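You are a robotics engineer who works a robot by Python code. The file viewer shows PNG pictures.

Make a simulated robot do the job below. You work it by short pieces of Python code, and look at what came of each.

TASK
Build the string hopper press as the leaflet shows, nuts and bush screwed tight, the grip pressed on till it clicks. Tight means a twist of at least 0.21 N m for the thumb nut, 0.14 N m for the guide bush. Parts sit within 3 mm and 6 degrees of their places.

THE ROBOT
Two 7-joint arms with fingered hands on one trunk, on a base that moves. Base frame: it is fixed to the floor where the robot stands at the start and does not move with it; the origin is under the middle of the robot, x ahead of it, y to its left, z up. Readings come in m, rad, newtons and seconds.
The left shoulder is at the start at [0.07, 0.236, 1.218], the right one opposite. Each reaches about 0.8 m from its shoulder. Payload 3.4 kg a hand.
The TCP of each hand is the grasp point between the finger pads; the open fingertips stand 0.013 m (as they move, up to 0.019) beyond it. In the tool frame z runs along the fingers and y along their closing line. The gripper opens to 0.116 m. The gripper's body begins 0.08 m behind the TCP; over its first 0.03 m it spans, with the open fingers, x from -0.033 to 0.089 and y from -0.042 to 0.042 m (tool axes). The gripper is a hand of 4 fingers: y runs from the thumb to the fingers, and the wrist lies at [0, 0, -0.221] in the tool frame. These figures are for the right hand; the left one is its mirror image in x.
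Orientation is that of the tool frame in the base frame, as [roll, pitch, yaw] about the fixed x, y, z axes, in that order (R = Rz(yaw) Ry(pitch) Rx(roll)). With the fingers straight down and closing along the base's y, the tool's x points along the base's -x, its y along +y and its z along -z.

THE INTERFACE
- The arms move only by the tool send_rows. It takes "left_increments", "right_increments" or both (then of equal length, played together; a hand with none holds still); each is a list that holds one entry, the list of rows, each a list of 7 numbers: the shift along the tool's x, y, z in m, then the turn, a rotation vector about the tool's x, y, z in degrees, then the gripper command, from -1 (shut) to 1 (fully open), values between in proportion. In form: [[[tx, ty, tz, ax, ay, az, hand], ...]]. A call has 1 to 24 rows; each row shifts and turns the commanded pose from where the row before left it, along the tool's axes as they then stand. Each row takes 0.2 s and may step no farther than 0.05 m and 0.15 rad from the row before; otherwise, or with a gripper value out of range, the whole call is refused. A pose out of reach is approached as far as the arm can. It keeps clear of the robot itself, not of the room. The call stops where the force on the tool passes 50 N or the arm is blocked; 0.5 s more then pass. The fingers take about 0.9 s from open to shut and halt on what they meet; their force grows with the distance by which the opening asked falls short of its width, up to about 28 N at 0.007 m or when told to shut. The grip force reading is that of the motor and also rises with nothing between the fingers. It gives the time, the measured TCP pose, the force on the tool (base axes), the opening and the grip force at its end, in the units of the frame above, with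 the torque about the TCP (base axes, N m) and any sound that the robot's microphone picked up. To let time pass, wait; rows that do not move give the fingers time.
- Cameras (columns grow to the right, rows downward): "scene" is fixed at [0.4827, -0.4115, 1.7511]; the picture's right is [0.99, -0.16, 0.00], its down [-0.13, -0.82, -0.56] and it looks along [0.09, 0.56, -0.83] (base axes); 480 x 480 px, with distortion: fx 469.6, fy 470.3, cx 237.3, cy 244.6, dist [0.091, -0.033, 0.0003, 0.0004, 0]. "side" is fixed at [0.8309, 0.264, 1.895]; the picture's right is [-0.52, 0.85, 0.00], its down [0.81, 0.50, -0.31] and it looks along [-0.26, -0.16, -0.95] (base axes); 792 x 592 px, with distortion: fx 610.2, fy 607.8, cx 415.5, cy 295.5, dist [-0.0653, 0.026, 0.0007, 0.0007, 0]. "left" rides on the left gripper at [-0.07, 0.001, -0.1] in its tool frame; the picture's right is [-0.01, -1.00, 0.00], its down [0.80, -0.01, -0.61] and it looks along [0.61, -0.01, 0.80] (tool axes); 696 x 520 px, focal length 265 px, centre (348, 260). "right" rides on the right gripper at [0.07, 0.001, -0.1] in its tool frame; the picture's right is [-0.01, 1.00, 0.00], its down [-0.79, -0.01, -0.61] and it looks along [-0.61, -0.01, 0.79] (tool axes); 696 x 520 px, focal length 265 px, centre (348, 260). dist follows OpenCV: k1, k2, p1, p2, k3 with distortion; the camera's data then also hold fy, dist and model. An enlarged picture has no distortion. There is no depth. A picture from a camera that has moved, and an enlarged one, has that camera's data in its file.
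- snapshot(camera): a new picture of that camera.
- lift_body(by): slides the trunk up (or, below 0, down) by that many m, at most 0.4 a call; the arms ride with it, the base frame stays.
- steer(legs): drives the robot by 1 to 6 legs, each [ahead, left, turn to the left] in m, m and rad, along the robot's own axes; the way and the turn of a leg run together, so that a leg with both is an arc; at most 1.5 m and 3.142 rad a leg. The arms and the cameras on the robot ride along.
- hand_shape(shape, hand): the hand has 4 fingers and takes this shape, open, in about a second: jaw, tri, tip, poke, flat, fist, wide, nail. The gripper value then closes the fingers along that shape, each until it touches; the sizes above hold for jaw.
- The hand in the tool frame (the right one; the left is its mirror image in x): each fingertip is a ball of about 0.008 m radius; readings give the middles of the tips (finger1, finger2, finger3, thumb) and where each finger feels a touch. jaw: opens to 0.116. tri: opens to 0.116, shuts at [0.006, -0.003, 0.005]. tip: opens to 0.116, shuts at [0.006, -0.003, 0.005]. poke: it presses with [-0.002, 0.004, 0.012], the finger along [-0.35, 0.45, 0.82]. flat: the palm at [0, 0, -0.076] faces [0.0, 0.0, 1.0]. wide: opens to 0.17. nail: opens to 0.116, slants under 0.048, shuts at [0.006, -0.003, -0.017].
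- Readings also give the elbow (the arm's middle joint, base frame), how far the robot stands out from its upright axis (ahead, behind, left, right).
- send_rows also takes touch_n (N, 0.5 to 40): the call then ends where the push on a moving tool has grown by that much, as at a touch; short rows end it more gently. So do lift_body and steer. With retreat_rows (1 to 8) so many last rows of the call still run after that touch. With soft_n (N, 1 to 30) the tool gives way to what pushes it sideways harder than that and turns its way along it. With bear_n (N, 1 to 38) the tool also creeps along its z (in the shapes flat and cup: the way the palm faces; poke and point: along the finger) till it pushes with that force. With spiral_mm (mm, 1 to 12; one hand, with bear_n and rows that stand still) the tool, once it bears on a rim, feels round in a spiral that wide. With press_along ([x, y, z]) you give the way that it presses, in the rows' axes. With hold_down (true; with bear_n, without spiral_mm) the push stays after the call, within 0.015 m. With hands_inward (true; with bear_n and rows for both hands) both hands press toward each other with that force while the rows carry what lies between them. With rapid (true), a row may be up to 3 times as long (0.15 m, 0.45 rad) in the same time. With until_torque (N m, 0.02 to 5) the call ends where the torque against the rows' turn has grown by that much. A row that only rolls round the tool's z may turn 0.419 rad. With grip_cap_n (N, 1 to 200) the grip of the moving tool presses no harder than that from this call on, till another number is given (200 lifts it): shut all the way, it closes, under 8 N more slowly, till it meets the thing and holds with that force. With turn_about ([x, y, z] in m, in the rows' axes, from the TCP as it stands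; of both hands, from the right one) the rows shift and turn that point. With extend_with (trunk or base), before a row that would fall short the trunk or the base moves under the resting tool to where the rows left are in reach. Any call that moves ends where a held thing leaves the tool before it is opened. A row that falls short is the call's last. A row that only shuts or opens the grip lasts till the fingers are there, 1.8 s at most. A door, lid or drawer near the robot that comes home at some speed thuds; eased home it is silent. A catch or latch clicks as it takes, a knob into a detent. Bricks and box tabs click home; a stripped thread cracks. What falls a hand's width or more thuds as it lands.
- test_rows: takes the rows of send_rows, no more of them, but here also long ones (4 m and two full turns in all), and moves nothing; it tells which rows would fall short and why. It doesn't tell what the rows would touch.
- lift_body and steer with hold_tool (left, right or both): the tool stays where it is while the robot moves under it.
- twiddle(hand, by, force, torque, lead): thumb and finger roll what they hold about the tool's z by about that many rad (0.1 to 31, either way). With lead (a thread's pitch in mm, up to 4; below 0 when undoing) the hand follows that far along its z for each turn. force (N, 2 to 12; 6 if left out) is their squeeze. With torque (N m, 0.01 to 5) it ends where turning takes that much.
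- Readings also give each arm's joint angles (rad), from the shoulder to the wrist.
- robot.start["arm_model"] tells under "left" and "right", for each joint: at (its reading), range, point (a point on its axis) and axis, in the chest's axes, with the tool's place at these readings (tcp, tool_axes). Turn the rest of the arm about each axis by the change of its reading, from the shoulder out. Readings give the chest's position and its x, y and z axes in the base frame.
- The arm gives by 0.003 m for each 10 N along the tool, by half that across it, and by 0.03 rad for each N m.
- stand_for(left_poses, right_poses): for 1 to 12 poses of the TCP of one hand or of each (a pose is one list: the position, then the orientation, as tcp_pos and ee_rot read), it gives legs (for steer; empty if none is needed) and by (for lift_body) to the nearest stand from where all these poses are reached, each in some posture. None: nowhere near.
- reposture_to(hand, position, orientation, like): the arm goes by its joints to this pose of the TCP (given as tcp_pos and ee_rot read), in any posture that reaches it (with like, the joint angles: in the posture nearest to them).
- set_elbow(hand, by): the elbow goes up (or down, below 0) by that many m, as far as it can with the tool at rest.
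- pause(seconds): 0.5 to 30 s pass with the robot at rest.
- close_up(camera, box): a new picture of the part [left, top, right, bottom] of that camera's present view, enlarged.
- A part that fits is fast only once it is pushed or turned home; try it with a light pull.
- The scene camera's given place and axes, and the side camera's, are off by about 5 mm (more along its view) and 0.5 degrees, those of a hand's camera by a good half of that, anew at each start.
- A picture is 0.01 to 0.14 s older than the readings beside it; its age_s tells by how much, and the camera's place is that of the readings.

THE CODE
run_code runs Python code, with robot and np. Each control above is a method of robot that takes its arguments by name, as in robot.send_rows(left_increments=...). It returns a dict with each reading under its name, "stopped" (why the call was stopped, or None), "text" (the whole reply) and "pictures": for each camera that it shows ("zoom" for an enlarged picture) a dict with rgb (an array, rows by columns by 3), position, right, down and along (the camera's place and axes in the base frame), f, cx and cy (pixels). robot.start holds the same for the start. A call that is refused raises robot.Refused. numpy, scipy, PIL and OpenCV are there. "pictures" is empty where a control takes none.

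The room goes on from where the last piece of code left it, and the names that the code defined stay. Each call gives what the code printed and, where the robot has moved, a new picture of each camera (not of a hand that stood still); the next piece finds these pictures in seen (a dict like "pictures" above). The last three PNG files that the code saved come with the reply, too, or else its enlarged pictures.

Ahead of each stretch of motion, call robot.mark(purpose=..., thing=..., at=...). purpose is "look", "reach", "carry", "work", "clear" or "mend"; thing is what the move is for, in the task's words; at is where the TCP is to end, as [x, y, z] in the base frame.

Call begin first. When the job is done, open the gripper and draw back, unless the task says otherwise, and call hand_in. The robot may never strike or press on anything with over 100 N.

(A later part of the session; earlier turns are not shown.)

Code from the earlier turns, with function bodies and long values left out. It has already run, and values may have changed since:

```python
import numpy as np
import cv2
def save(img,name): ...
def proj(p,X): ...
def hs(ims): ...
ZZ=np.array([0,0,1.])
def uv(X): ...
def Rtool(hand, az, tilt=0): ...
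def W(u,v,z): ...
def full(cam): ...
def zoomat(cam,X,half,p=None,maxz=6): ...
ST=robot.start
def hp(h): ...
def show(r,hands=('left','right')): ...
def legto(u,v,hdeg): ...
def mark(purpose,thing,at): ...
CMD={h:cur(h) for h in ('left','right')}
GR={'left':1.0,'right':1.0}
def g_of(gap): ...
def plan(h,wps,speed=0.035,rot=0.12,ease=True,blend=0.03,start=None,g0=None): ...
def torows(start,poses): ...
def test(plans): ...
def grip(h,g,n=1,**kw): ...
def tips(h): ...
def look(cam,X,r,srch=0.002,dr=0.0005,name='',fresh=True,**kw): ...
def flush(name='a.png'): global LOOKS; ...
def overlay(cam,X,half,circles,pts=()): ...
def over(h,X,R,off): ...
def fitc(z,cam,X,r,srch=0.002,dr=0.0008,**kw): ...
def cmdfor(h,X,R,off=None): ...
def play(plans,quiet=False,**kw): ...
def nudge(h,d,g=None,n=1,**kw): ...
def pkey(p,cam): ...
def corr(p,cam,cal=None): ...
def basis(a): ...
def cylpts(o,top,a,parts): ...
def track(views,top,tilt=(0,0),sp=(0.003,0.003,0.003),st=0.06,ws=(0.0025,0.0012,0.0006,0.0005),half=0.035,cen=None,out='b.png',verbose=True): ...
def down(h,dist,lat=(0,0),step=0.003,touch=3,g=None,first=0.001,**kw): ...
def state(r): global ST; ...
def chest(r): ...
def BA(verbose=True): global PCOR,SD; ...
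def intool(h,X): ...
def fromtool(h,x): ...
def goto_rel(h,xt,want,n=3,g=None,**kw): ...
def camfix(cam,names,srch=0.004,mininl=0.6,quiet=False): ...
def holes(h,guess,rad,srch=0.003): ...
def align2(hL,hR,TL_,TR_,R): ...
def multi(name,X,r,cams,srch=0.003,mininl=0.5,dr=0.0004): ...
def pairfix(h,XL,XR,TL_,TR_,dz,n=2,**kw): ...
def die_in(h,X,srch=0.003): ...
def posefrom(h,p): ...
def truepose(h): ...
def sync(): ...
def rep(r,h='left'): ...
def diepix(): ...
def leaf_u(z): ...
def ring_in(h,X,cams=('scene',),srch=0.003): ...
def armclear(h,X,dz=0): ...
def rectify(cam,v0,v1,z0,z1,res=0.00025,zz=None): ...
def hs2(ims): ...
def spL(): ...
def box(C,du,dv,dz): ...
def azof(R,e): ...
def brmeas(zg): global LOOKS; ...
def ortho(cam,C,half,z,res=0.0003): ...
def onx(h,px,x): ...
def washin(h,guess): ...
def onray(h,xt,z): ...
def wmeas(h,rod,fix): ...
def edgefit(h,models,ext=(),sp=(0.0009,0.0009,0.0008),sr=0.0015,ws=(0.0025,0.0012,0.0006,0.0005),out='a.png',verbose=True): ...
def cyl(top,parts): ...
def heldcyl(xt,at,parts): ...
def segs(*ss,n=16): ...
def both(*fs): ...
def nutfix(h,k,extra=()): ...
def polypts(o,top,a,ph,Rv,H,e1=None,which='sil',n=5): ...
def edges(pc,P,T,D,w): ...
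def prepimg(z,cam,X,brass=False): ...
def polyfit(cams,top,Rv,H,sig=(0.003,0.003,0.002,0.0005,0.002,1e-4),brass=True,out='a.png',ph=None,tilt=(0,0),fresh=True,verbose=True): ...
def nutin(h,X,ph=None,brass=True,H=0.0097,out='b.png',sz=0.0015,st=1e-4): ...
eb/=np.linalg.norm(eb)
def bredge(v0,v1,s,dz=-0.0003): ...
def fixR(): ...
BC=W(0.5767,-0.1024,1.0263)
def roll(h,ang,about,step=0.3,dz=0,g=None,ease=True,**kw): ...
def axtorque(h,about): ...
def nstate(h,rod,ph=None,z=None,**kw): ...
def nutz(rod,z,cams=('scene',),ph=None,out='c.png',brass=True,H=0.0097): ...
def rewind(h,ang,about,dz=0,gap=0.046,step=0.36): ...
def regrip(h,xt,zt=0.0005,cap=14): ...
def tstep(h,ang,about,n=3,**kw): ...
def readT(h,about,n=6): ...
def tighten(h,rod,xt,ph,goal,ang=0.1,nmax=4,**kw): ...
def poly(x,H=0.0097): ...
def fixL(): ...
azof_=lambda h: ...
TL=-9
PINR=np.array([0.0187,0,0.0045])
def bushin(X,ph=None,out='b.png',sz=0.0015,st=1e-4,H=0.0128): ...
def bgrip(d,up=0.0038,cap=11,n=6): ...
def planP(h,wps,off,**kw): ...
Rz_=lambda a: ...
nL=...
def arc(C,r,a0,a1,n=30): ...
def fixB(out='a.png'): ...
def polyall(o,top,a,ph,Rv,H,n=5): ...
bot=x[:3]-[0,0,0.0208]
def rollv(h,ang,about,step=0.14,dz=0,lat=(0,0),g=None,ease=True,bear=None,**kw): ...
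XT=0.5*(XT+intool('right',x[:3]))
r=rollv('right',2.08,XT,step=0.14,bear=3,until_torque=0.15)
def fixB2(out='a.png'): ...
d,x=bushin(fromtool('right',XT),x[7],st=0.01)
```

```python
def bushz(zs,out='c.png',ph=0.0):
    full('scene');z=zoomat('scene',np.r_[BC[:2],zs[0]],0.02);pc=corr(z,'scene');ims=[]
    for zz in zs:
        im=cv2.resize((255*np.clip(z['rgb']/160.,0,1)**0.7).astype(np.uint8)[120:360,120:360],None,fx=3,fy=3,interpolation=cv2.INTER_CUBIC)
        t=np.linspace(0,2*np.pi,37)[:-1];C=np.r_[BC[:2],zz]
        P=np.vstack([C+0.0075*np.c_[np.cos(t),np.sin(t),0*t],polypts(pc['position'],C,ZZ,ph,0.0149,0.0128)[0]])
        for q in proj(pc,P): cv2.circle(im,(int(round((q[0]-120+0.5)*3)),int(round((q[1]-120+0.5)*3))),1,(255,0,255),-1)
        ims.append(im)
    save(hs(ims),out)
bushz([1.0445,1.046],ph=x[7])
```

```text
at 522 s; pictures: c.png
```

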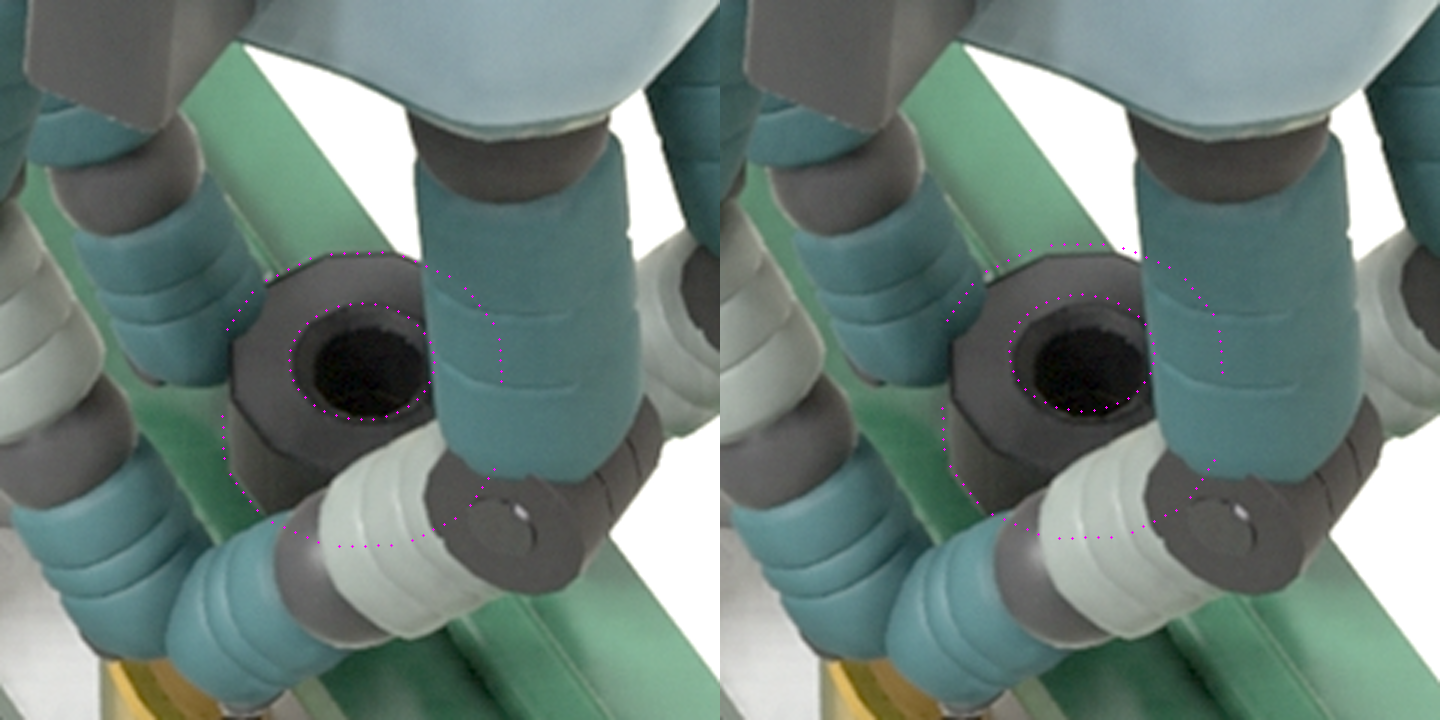

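```python
def rewindv(h,ang,about,dz=0,gap=0.044,step=0.36):
    g=g_of(gap);n=int(np.ceil(abs(ang)/step+0.9));w=np.ones(n);w[0]=0.5;w[-1]=0.5;w/=w.sum()
    dn=Rtool(h,0,TL).T@np.array([0,0,-1.0])
    rows=[[0,0,0,0,0,0,g]]+[[*map(float,dn*dz*(0.5 if i<2 else 0)),*map(float,-np.degrees(dn*ang*a)),g] for i,a in enumerate(w)]
    r=state(robot.send_rows(**{h+'_increments':[rows]},turn_about=[float(a) for a in about],rapid=True));GR[h]=g;sync();return r
def bushS(z0,ph,out='c.png'):
    return polyfit(['scene'],np.r_[BC[:2]+W(0.0003,-0.0003,0)[:2],z0],0.0149,0.0128,sig=(0.0001,0.0001,0.002,0.00003,0.0001,1e-4),brass=False,ph=ph,out=out)
XT=intool('right',x[:3])
r=rewindv('right',np.radians(151-azof_('right')),XT,dz=-0.0015)
show(r,['right']);print(azof_('right'))
d,x=bushin(fromtool('right',XT),x[7],st=0.01)
```

```text
t=525.3 stopped=None
 right uvz=[ 0.5932 -0.1133  1.0484] lean=[ 7.94 -4.62] F=[-0.6 -0.3 -0.1] M=[ 0.01 -0.03 -0.02] gap=0.0434 gf=0.0 q=[ 1.72  0.35 -1.56  1.9  -1.56  1.66 -2.68]
 right joints allow a turn about the tool's z of: [5.76, -0.175]
151.6629720037093
poly top [ 0.5765 -0.1024  1.0456] Rv 14.90 H 13.28 ph 16.2 tilt [-0. -0.] inl 1.00
top from pinch (cam side, y, up) mm [1.83 1.05 5.45]
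at 525 s; pictures: scene, right, side, b.png
```

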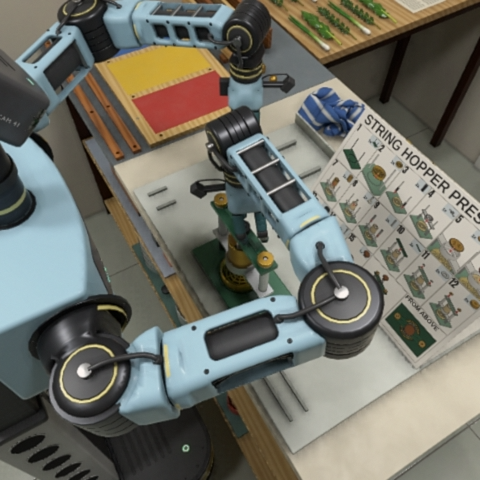

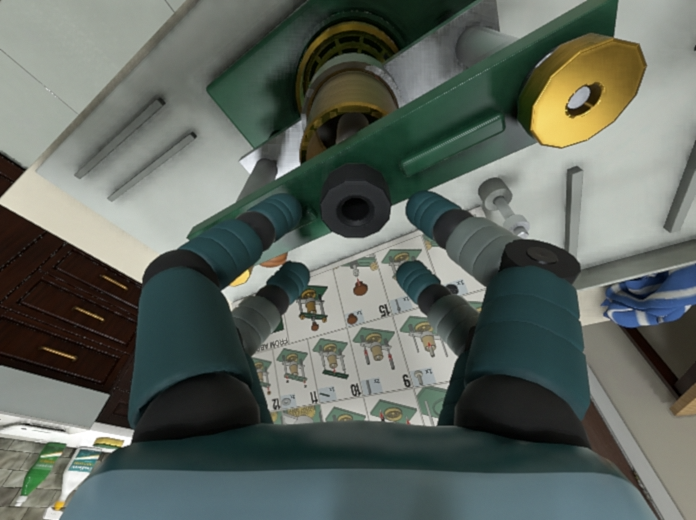

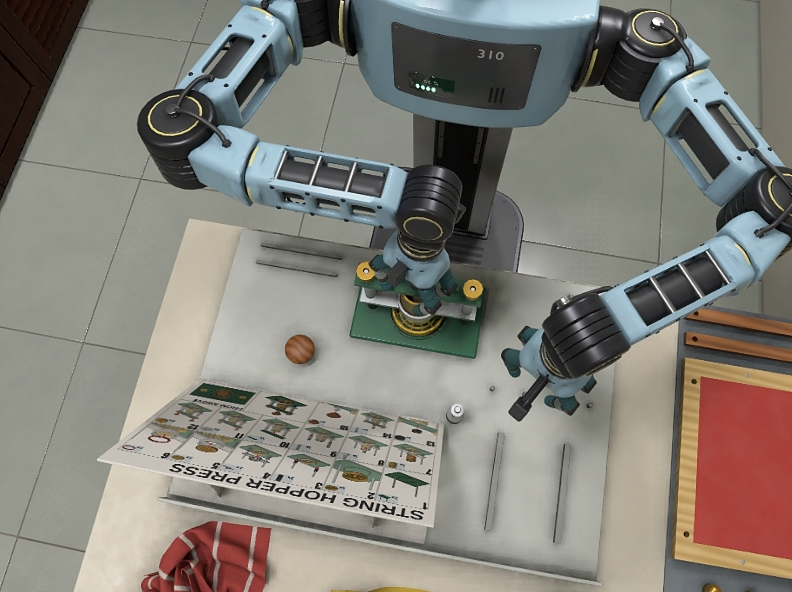

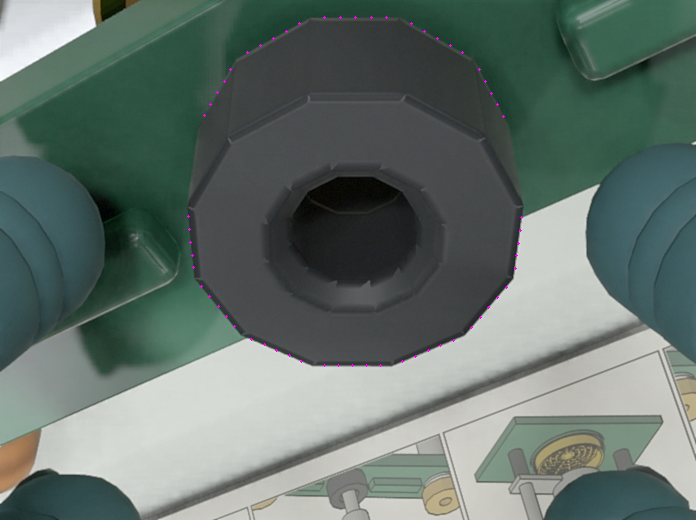

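```python
r=bgrip(d,0.0042,cap=10,n=5)
d,x=bushin(x[:3],x[7]);XT=intool('right',x[:3])
assert ST['right_grasp_force']>6
r=rollv('right',np.radians(azof_('right')-30),XT,step=0.145,bear=3,until_torque=0.15)
show(r,['right']);print(azof_('right'))
d,x=bushin(fromtool('right',XT),None)
xs=bushS(1.044,x[7])
```

```text
gf 0.0 [[0.0189, 0.0145, 0.0051], None, None, [0.018, -0.0142, 0.0054]]
poly top [ 0.5764 -0.1022  1.0463] Rv 14.90 H 13.44 ph 16.1 tilt [ 0. -0.] inl 0.88
top from pinch (cam side, y, up) mm [-0.53 -0.24  4.96]
Traceback (most recent call last):
  File "code213", line 3, in <module>
    assert ST['right_grasp_force']>6
           ^^^^^^^^^^^^^^^^^^^^^^^^^
AssertionError
at 528 s; pictures: scene, right, side, b.png
```

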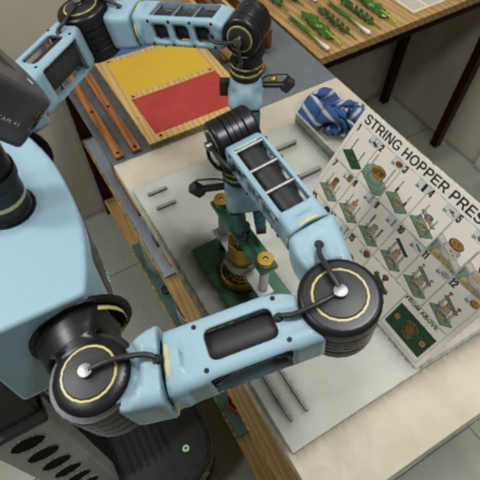

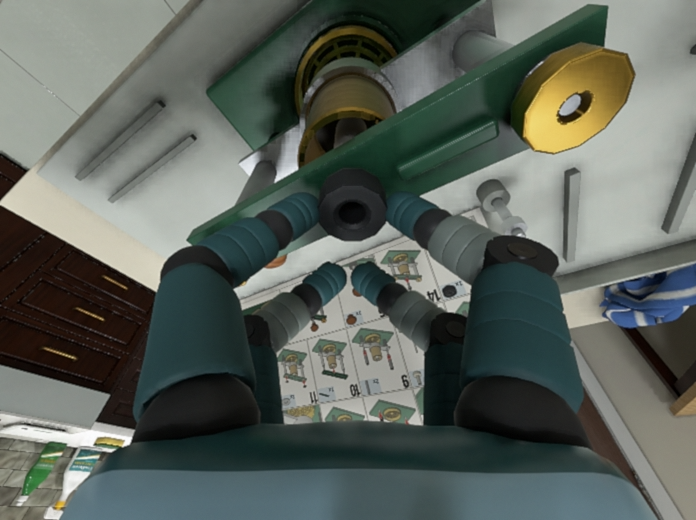

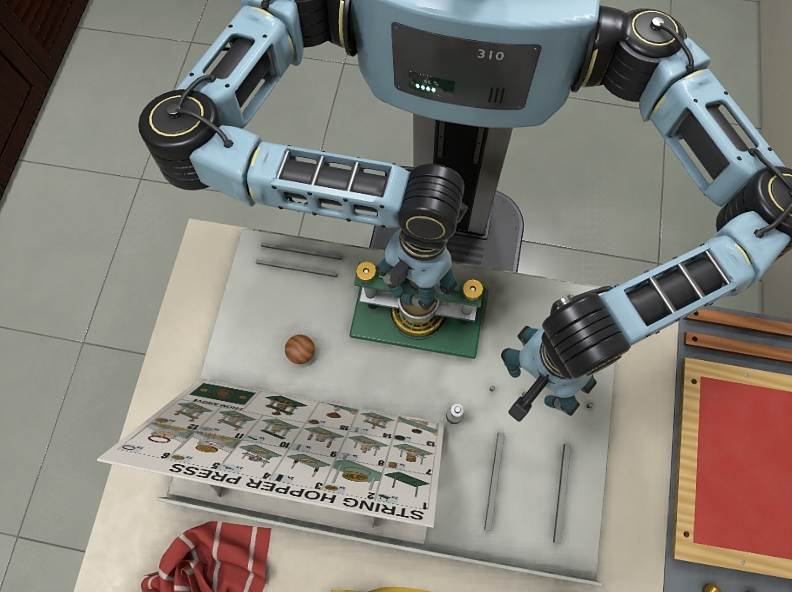

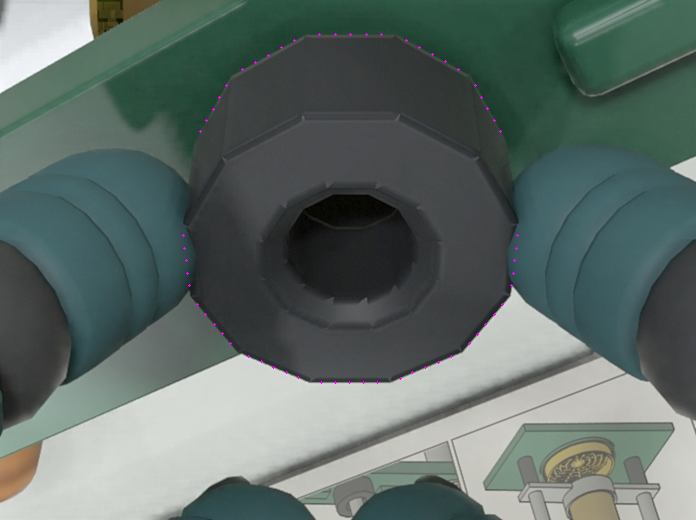

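```python
r=grip('right',-1,2,quiet=True);print(ST['right_grasp_force'])
assert ST['right_grasp_force']>5
r=rollv('right',np.radians(azof_('right')-30),XT,step=0.145,bear=3,until_torque=0.15)
show(r,['right']);print(azof_('right'))
d,x=bushin(fromtool('right',XT),None)
xs=bushS(1.044,x[7])
```

```text
9.6
t=532.2 stopped=None
 right uvz=[ 0.5612 -0.1116  1.0471] lean=[-7.45 -4.79] F=[1.8 0.6 3.5] M=[ 0.07 -0.09  0.02] gap=0.0172 gf=9.7 q=[ 1.71  0.33 -1.57  1.79 -1.31  1.69 -0.63]
 right_touch: [[0.0195, 0.0155, 0.0033], -, -, [0.0172, -0.0155, 0.0039]]
 right joints allow a turn about the tool's z of: [4.363, -2.269]
29.941153919737147
poly top [ 0.576  -0.1029  1.0437] Rv 14.90 H 13.93 ph 16.3 tilt [-0. -0.] inl 0.83
top from pinch (cam side, y, up) mm [-0.95 -0.23  5.27]
poly top [ 0.577  -0.1027  1.044 ] Rv 14.90 H 12.81 ph 16.6 tilt [-0. -0.] inl 0.38
at 532 s; pictures: scene, right, side, b.png, c.png
```

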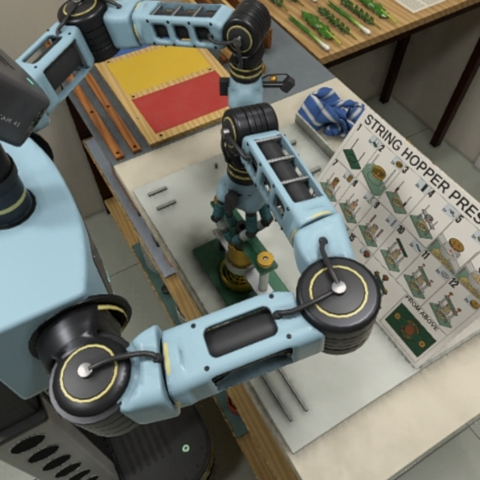

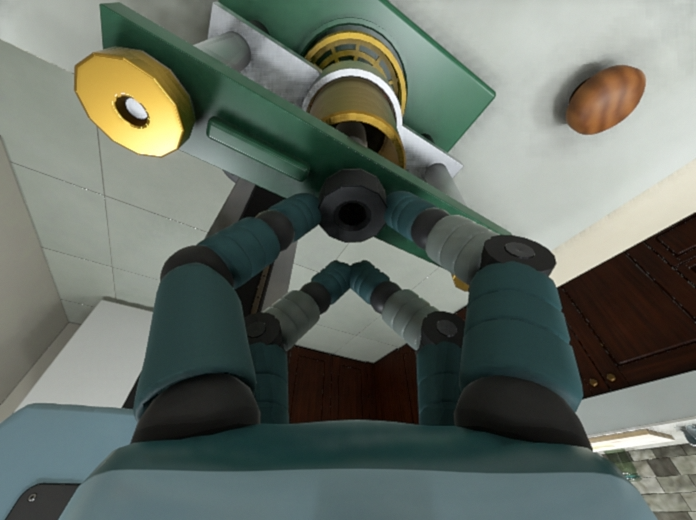

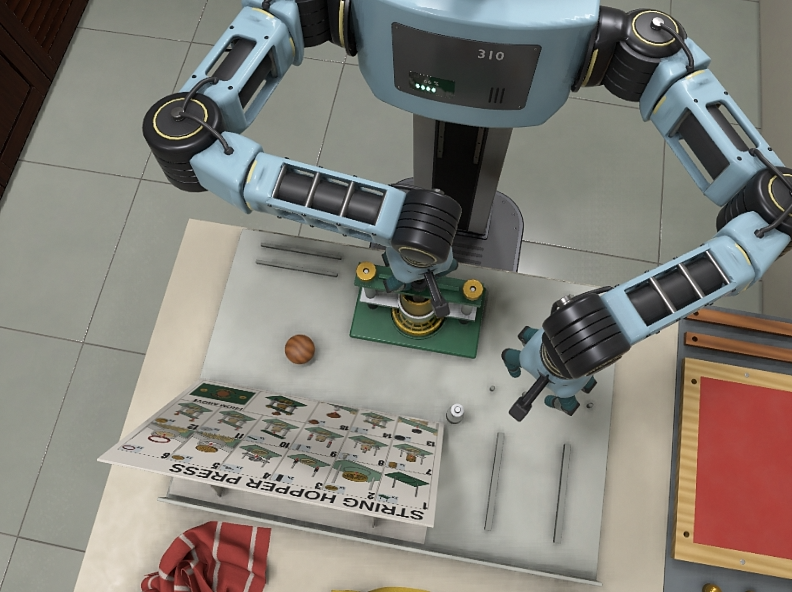

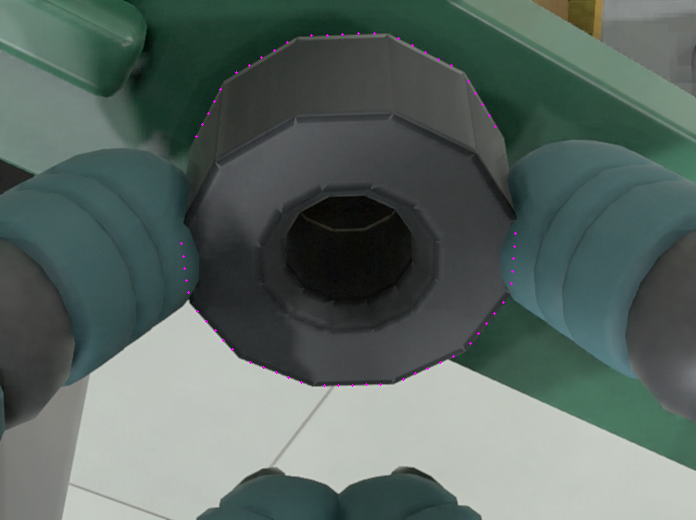

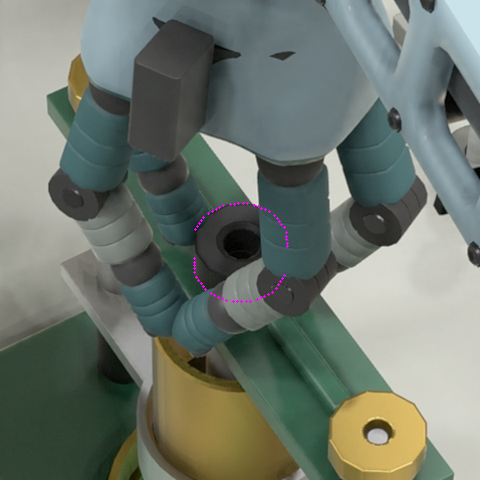

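```python
bushz([1.0445,1.0435],ph=x[7])
```

```text
at 532 s; pictures: c.png
```

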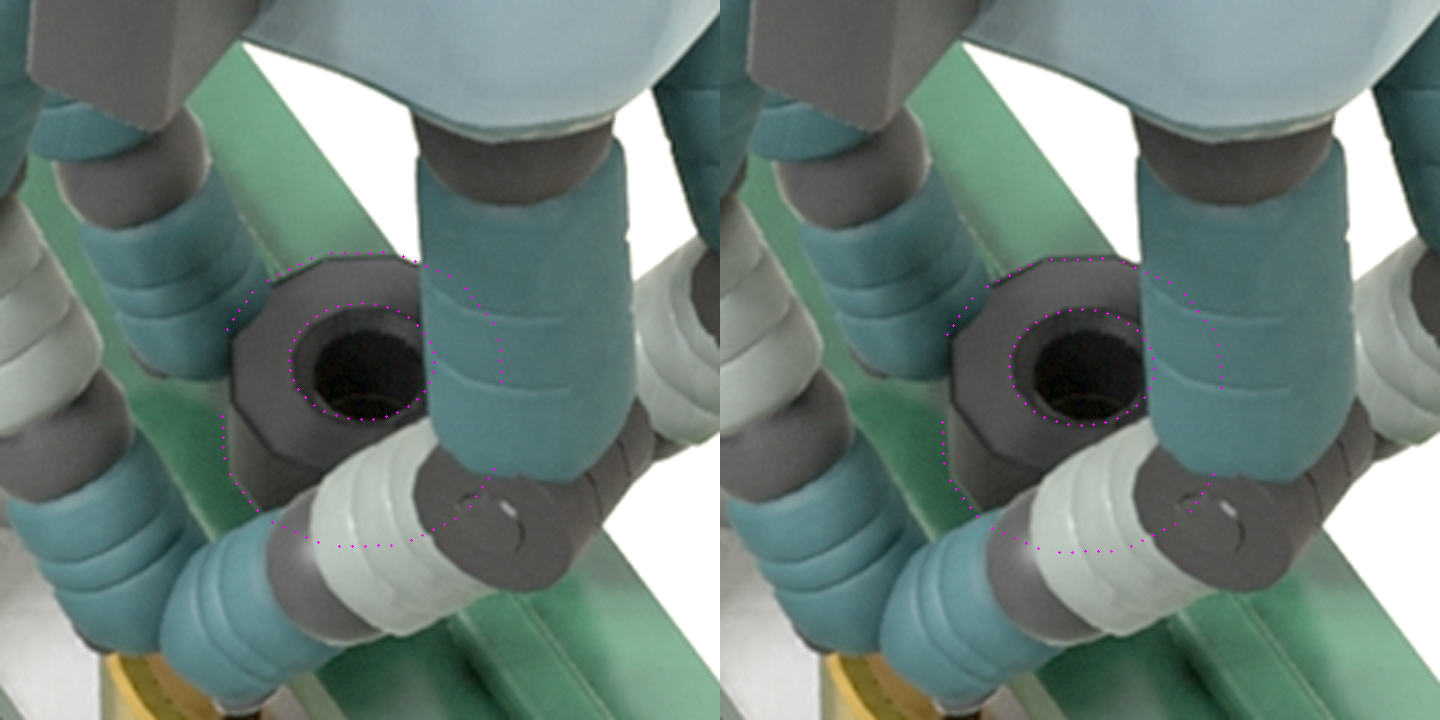

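```python
def stroke(up=0.0038,cap=10,fast=True,a1=151,a0=30,tq=0.15,dz=0.0005):
    global d,x,XT,xs
    XT=intool('right',x[:3])
    r=rewindv('right',np.radians(a1-azof_('right')),XT,dz=-0.0005,gap=0.042);assert not r['stopped'],r['stopped']
    d,x=bushin(fromtool('right',XT),x[7])
    assert np.linalg.norm(d[:2])<0.0045 and 0<d[2]<0.008
    r=bgrip(d,up,cap=cap,n=7)
    if ST['right_grasp_force']<5: grip('right',-1,2,quiet=True)
    assert ST['right_grasp_force']>5
    d,x=bushin(x[:3],x[7]);XT=intool('right',x[:3])
    ang=np.radians(azof_('right')-a0)
    r=rollv('right',ang,XT,step=0.24,dz=dz,rapid=True,until_torque=tq) if fast else rollv('right',ang,XT,step=0.092,dz=dz,until_torque=tq,ease=False)
    show(r,['right']);print('az %.1f'%azof_('right'),r.get('sound'))
    d,x=bushin(fromtool('right',XT),None)
    xs=bushS(xs[2]-0.0005,x[7])
    return r
for i in range(3):
    r=stroke()
    if r['stopped']: break
```

```text
poly top [ 0.5765 -0.1025  1.0437] Rv 14.90 H 13.35 ph 16.7 tilt [-0. -0.] inl 1.00
top from pinch (cam side, y, up) mm [-0.75  0.13  5.59]
gf 10.5 [[0.0181, 0.0151, 0.0033], None, None, [0.0183, -0.0149, 0.0053]]
poly top [ 0.5775 -0.1042  1.045 ] Rv 14.90 H 13.40 ph 16.5 tilt [-0. -0.] inl 0.90
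top from pinch (cam side, y, up) mm [-0.41  0.45  4.81]
t=540.0 stopped=None
 right uvz=[ 0.5609 -0.1116  1.0474] lean=[-7.96 -4.59] F=[1.8 1.6 0.5] M=[ 0.02 -0.06  0.04] gap=0.0176 gf=9.5 q=[ 1.71  0.33 -1.55  1.79 -1.3   1.7  -0.64]
 right_touch: [[0.0192, 0.0158, 0.004], -, -, [0.0182, -0.0141, 0.0043]]
 right joints allow a turn about the tool's z of: [4.363, -2.269]
az 30.2 None
poly top [ 0.5731 -0.1036  1.0411] Rv 14.90 H 15.63 ph 19.2 tilt [-0.  0.] inl 0.83
top from pinch (cam side, y, up) mm [-2.6   0.53  2.47]
poly top [ 0.577  -0.1027  1.0436] Rv 14.90 H 12.79 ph 19.3 tilt [-0.  0.] inl 0.45
poly top [ 0.576  -0.1041  1.0454] Rv 14.90 H 13.37 ph 19.4 tilt [-0. -0.] inl 1.00
top from pinch (cam side, y, up) mm [-3.99  2.4   4.38]
Traceback (most recent call last):
  File "code216", line 18, in <module>
    r=stroke()
  File "code216", line 6, in stroke
    assert np.linalg.norm(d[:2])<0.0045 and 0<d[2]<0.008
           ^^^^^^^^^^^^^^^^^^^^^^^^^^^^^^^^^^^^^^^^^^^^^
AssertionError
at 543 s; pictures: scene, right, side, c.png, b.png
```

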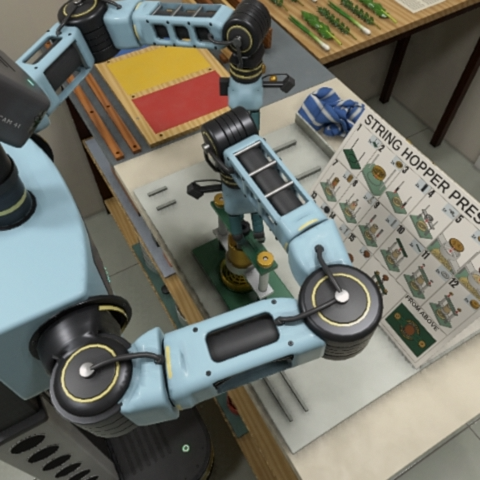

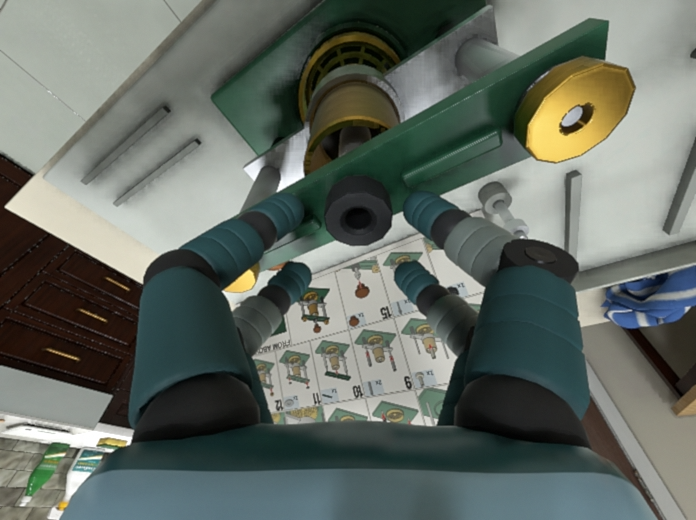

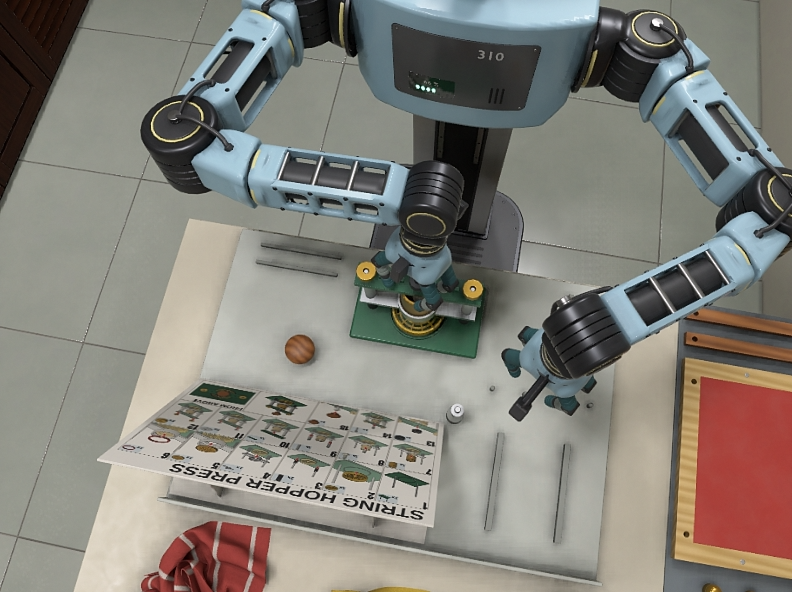

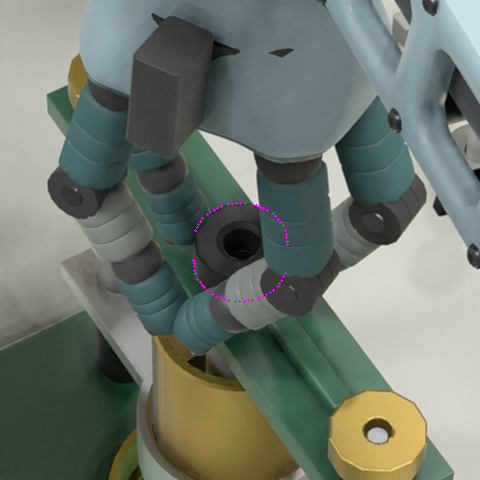

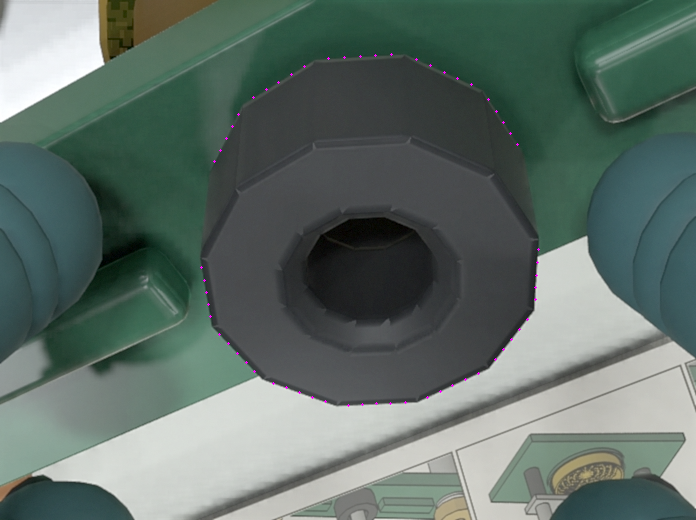

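```python
def bushin(X,ph=None,out='b.png',sz=0.001,st=1e-4,H=0.01335):
    x=polyfit(['right'],X,0.0149,H,sig=(0.002,0.002,sz,0.00001,0.00001,st),out=out,ph=ph,brass=False)
    p,R=truepose('right');d=x[:3]-(p+R@PINR)
    a=np.radians(azof_('right'));c=W(np.cos(a),np.sin(a),0);yv=R[:,1]
    rel=np.array([d@c,d@yv,d[2]]);print('top from pinch (cam side, y, up) mm',np.round(rel*1000,2));return d,x
def XTnom(up): return PINR+Rtool('right',0,TL).T@W(-0.0003,-0.0002,up)
def stroke(up=0.0038,cap=10,fast=True,a1=151,a0=30,tq=0.15,dz=0.0005,rew=True):
    global d,x,XT,xs
    if rew:
        XT=XTnom(up+0.0008)
        r=rewindv('right',np.radians(a1-azof_('right')),XT,dz=-0.0005,gap=0.042);assert not r['stopped'],r['stopped']
        d,x=bushin(fromtool('right',XT),x[7])
        assert np.linalg.norm(d[:2])<0.0045 and 0<d[2]<0.008
    r=bgrip(d,up,cap=cap,n=7)
    if ST['right_grasp_force']<5: grip('right',-1,2,quiet=True)
    assert ST['right_grasp_force']>5
    d,x=bushin(fromtool('right',XTnom(up+0.0008)),x[7]);XT=intool('right',x[:3])
    assert np.linalg.norm(d[:2])<0.0025
    ang=np.radians(azof_('right')-a0)
    r=rollv('right',ang,XT,step=0.24,dz=dz,rapid=True,until_torque=tq) if fast else rollv('right',ang,XT,step=0.092,dz=dz,until_torque=tq,ease=False)
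    show(r,['right']);print('az %.1f'%azof_('right'),r.get('sound'))
    d,x=bushin(fromtool('right',XT),None)
    xs=bushS(xs[2]-0.0005,x[7])
    return r
r=stroke(rew=False)
for i in range(2):
    if r['stopped']: break
    r=stroke()
```

```text
gf 9.9 [[0.018, 0.0165, 0.005], None, None, [0.0189, -0.0145, 0.0042]]
poly top [ 0.576  -0.1032  1.0442] Rv 14.90 H 13.35 ph 19.7 tilt [-0. -0.] inl 0.92
top from pinch (cam side, y, up) mm [-0.08  0.7   4.61]
t=548.3 stopped=None
 right uvz=[ 0.5613 -0.111   1.0469] lean=[-7.91 -4.78] F=[ 1.5 -1.1  0.1] M=[-0.02  0.04  0.01] gap=0.0171 gf=9.9 q=[ 1.68  0.33 -1.54  1.78 -1.33  1.71 -0.62]
 right_touch: [[0.0182, 0.0159, 0.0055], -, -, [0.0187, -0.0143, 0.0038]]
 right joints allow a turn about the tool's z of: [4.363, -2.269]
az 30.0 None
poly top [ 0.577  -0.1033  1.0435] Rv 14.90 H 13.35 ph 18.5 tilt [0. 0.] inl 0.80
top from pinch (cam side, y, up) mm [-0.02  0.75  4.57]
poly top [ 0.5771 -0.1027  1.0432] Rv 14.90 H 14.76 ph 18.8 tilt [-0.  0.] inl 0.43
poly top [ 0.5759 -0.1025  1.0437] Rv 14.90 H 13.35 ph 19.3 tilt [-0. -0.] inl 0.97
top from pinch (cam side, y, up) mm [-0.02 -1.76  4.38]
gf 9.7 [[0.019, 0.0145, 0.0037], None, None, [0.0176, -0.0145, 0.0036]]
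poly top [ 0.5764 -0.1025  1.0445] Rv 14.90 H 13.35 ph 18.6 tilt [ 0. -0.] inl 0.87
top from pinch (cam side, y, up) mm [-0.53 -0.05  4.19]
t=556.5 stopped=None
 right uvz=[ 0.561  -0.1111  1.0468] lean=[-7.95 -4.72] F=[ 2.1 -0.7  0. ] M=[-0.01  0.05  0.03] gap=0.018 gf=10.1 q=[ 1.77  0.33 -1.62  1.79 -1.26  1.65 -0.65]
 right_touch: [[0.0189, 0.0151, 0.0036], -, -, [0.0172, -0.0151, 0.0035]]
 right joints allow a turn about the tool's z of: [4.363, -2.269]
az 29.9 None
poly top [ 0.5765 -0.1025  1.0436] Rv 14.90 H 13.35 ph 19.2 tilt [0. 0.] inl 0.80
top from pinch (cam side, y, up) mm [-0.16 -0.16  4.02]
poly top [ 0.577  -0.1027  1.0425] Rv 14.90 H 12.81 ph 17.9 tilt [-0. -0.] inl 0.33
poly top [ 0.5764 -0.1024  1.0431] Rv 14.90 H 13.35 ph 19.1 tilt [-0. -0.] inl 1.00
top from pinch (cam side, y, up) mm [0.43 1.69 4.54]
gf 8.3 [[0.0183, 0.0145, 0.0046], None, None, [0.0168, -0.0155, 0.0051]]
poly top [ 0.5754 -0.1026  1.044 ] Rv 14.90 H 13.35 ph 19.0 tilt [-0. -0.] inl 0.88
top from pinch (cam side, y, up) mm [-0.83  0.27  3.78]
t=564.6 stopped=None
 right uvz=[ 0.5627 -0.1109  1.0483] lean=[-8.15 -4.71] F=[-2.1  0.6 -0.4] M=[-0.01  0.05  0.07] gap=0.0152 gf=10.1 q=[ 1.76  0.33 -1.61  1.78 -1.26  1.66 -0.65]
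 right_touch: [[0.019, 0.0151, 0.0057], -, -, [0.018, -0.0154, 0.0048]]
 right joints allow a turn about the tool's z of: [4.363, -2.269]
az 29.8 None
poly top [ 0.5764 -0.1028  1.0431] Rv 14.90 H 13.35 ph 21.4 tilt [-0.  0.] inl 0.78
top from pinch (cam side, y, up) mm [-1.12 -0.09  3.44]
poly top [ 0.577  -0.1027  1.0423] Rv 14.90 H 12.80 ph 21.1 tilt [-0.  0.] inl 0.45
at 565 s; pictures: scene, right, side, b.png, c.png
```

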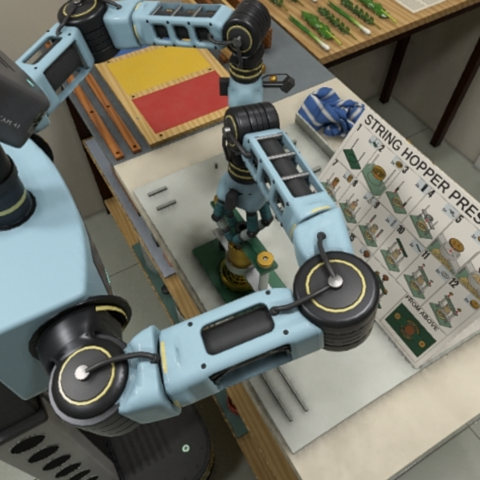

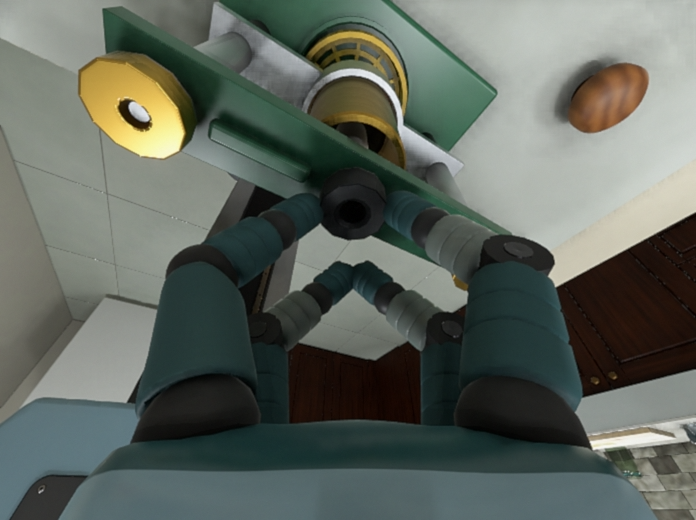

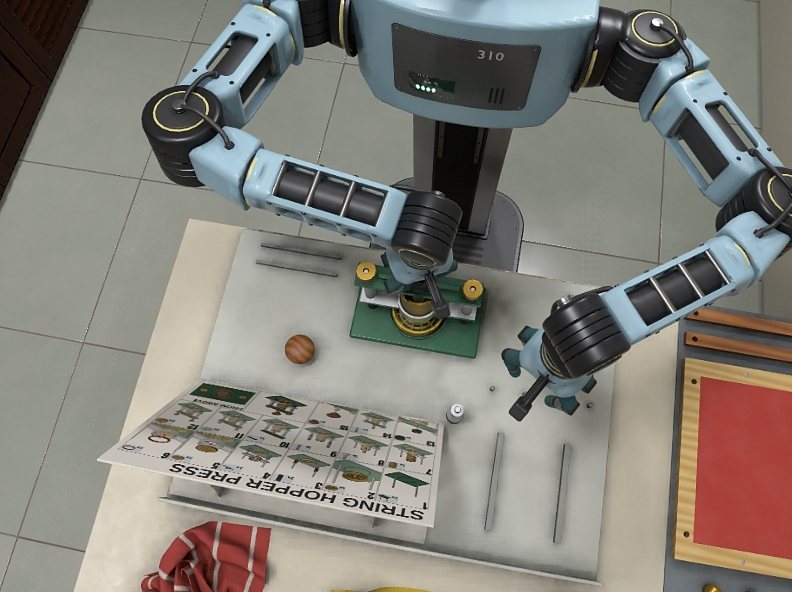

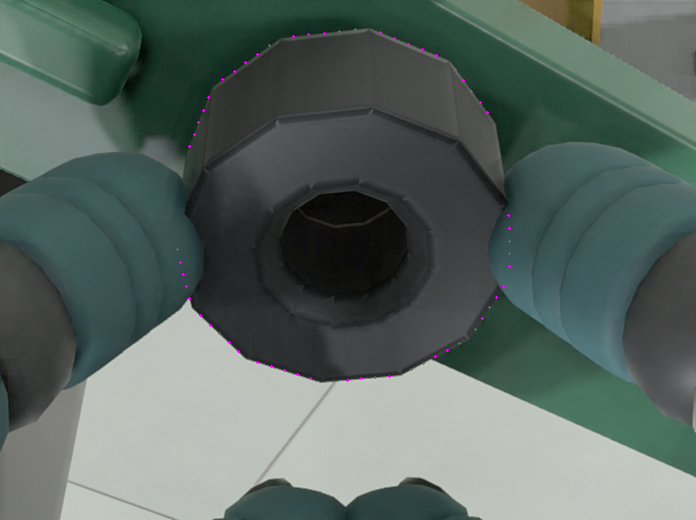

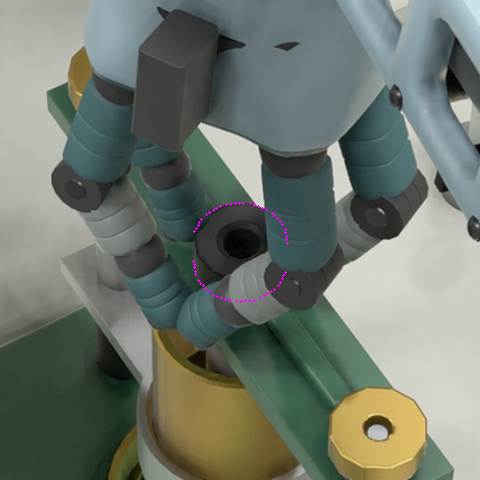

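```python
for i in range(4):
    r=stroke(up=0.004,a1=152,a0=28.5,dz=0.0006)
    if r['stopped']: break
```

```text
poly top [ 0.5772 -0.1028  1.0424] Rv 14.90 H 13.35 ph 21.3 tilt [-0. -0.] inl 1.00
top from pinch (cam side, y, up) mm [ 0.78 -1.5   3.32]
gf 9.8 [[0.0175, 0.015, 0.005], None, None, [0.0201, -0.0151, 0.0048]]
poly top [ 0.5767 -0.1022  1.043 ] Rv 14.90 H 13.35 ph 21.0 tilt [-0.  0.] inl 0.95
top from pinch (cam side, y, up) mm [ 0.27 -0.    3.93]
t=572.8 stopped=None
 right uvz=[ 0.5592 -0.1112  1.048 ] lean=[-8.08 -4.49] F=[ 3.2  1.8 -1.3] M=[0.01 0.03 0.04] gap=0.0164 gf=9.5 q=[ 1.76  0.33 -1.61  1.79 -1.26  1.65 -0.61]
 right_touch: [[0.0184, 0.0149, 0.005], -, -, [0.0193, -0.0139, 0.0039]]
 right joints allow a turn about the tool's z of: [4.363, -2.443]
az 28.4 None
poly top [ 0.5756 -0.1037  1.043 ] Rv 14.90 H 13.35 ph 17.6 tilt [ 0. -0.] inl 0.78
top from pinch (cam side, y, up) mm [0.97 0.39 3.63]
poly top [ 0.577  -0.1027  1.0417] Rv 14.90 H 12.81 ph 20.6 tilt [-0.  0.] inl 0.37
poly top [ 0.575  -0.1035  1.0418] Rv 14.90 H 13.35 ph 17.4 tilt [-0. -0.] inl 1.00
top from pinch (cam side, y, up) mm [-0.27  1.31  3.06]
gf 9.0 [[0.0196, 0.0165, 0.0055], None, None, [0.0187, -0.0143, 0.0047]]
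poly top [ 0.5761 -0.1035  1.0416] Rv 14.90 H 13.35 ph 17.8 tilt [-0. -0.] inl 0.85
top from pinch (cam side, y, up) mm [0.02 1.03 4.24]
t=581.1 stopped=None
 right uvz=[ 0.5604 -0.1097  1.0455] lean=[-8.31 -4.54] F=[ 0.3 -1.7  0.2] M=[-0.02  0.01  0.02] gap=0.0155 gf=10.0 q=[ 1.76  0.32 -1.61  1.78 -1.26  1.66 -0.62]
 right_touch: [[0.019, 0.0165, 0.0046], -, -, [0.0183, -0.0132, 0.0037]]
 right joints allow a turn about the tool's z of: [4.363, -2.443]
az 28.2 None
poly top [ 0.5769 -0.1025  1.0415] Rv 14.90 H 13.35 ph 15.0 tilt [ 0. -0.] inl 0.80
top from pinch (cam side, y, up) mm [0.02 1.27 4.17]
poly top [ 0.577  -0.1027  1.0415] Rv 14.90 H 12.80 ph 6.1 tilt [-0. -0.] inl 0.22
poly top [ 0.5767 -0.1024  1.0421] Rv 14.90 H 13.35 ph 15.4 tilt [-0. -0.] inl 1.00
top from pinch (cam side, y, up) mm [-1.65 -0.04  4.35]
gf 10.0 [[0.0179, 0.0147, 0.0045], None, None, [0.0188, -0.0155, 0.0041]]
poly top [ 0.5783 -0.1036  1.043 ] Rv 14.90 H 13.35 ph 14.8 tilt [-0. -0.] inl 0.90
top from pinch (cam side, y, up) mm [ 0.07 -0.51  4.06]
t=589.5 stopped=None
 right uvz=[ 0.5591 -0.1122  1.0465] lean=[-8.27 -4.5 ] F=[2.3 0.7 0.2] M=[0.03 0.01 0.03] gap=0.0172 gf=10.1 q=[ 1.75  0.33 -1.6   1.79 -1.27  1.66 -0.62]
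 right_touch: [[0.0188, 0.0155, 0.0049], -, -, [0.019, -0.0153, 0.0036]]
 right joints allow a turn about the tool's z of: [4.363, -2.269]
az 28.3 None
poly top [ 0.577  -0.1029  1.0419] Rv 14.90 H 13.35 ph 12.3 tilt [ 0. -0.] inl 0.78
top from pinch (cam side, y, up) mm [ 0.63 -0.4   3.74]
poly top [ 0.5771 -0.1028  1.0407] Rv 14.90 H 12.81 ph 12.9 tilt [-0.  0.] inl 0.23
poly top [ 0.5765 -0.1037  1.0418] Rv 14.90 H 13.35 ph 12.3 tilt [0. 0.] inl 1.00
top from pinch (cam side, y, up) mm [0.05 0.56 3.51]
gf 10.0 [[0.0191, 0.0158, 0.0043], None, None, [0.019, -0.0142, 0.0046]]
poly top [ 0.5765 -0.1034  1.0407] Rv 14.90 H 13.35 ph 12.2 tilt [-0.  0.] inl 0.93
top from pinch (cam side, y, up) mm [0.05 0.87 3.55]
t=598.0 stopped=None
 right uvz=[ 0.5592 -0.1095  1.0441] lean=[-7.99 -4.41] F=[ 2.5 -1.6  1.8] M=[ 0.03 -0.09 -0.02] gap=0.0152 gf=10.3 q=[ 1.74  0.33 -1.59  1.79 -1.28  1.67 -0.61]
 right_touch: [[0.0196, 0.017, 0.0041], -, -, [0.0193, -0.0132, 0.0043]]
 right joints allow a turn about the tool's z of: [4.363, -2.443]
az 28.5 None
poly top [ 0.5766 -0.1033  1.0413] Rv 14.90 H 13.35 ph 10.2 tilt [ 0. -0.] inl 0.75
top from pinch (cam side, y, up) mm [0.01 1.77 4.34]
poly top [ 0.5768 -0.1026  1.0402] Rv 14.90 H 12.81 ph 15.0 tilt [ 0. -0.] inl 0.35
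at 598 s; pictures: scene, right, side, b.png, c.png
```

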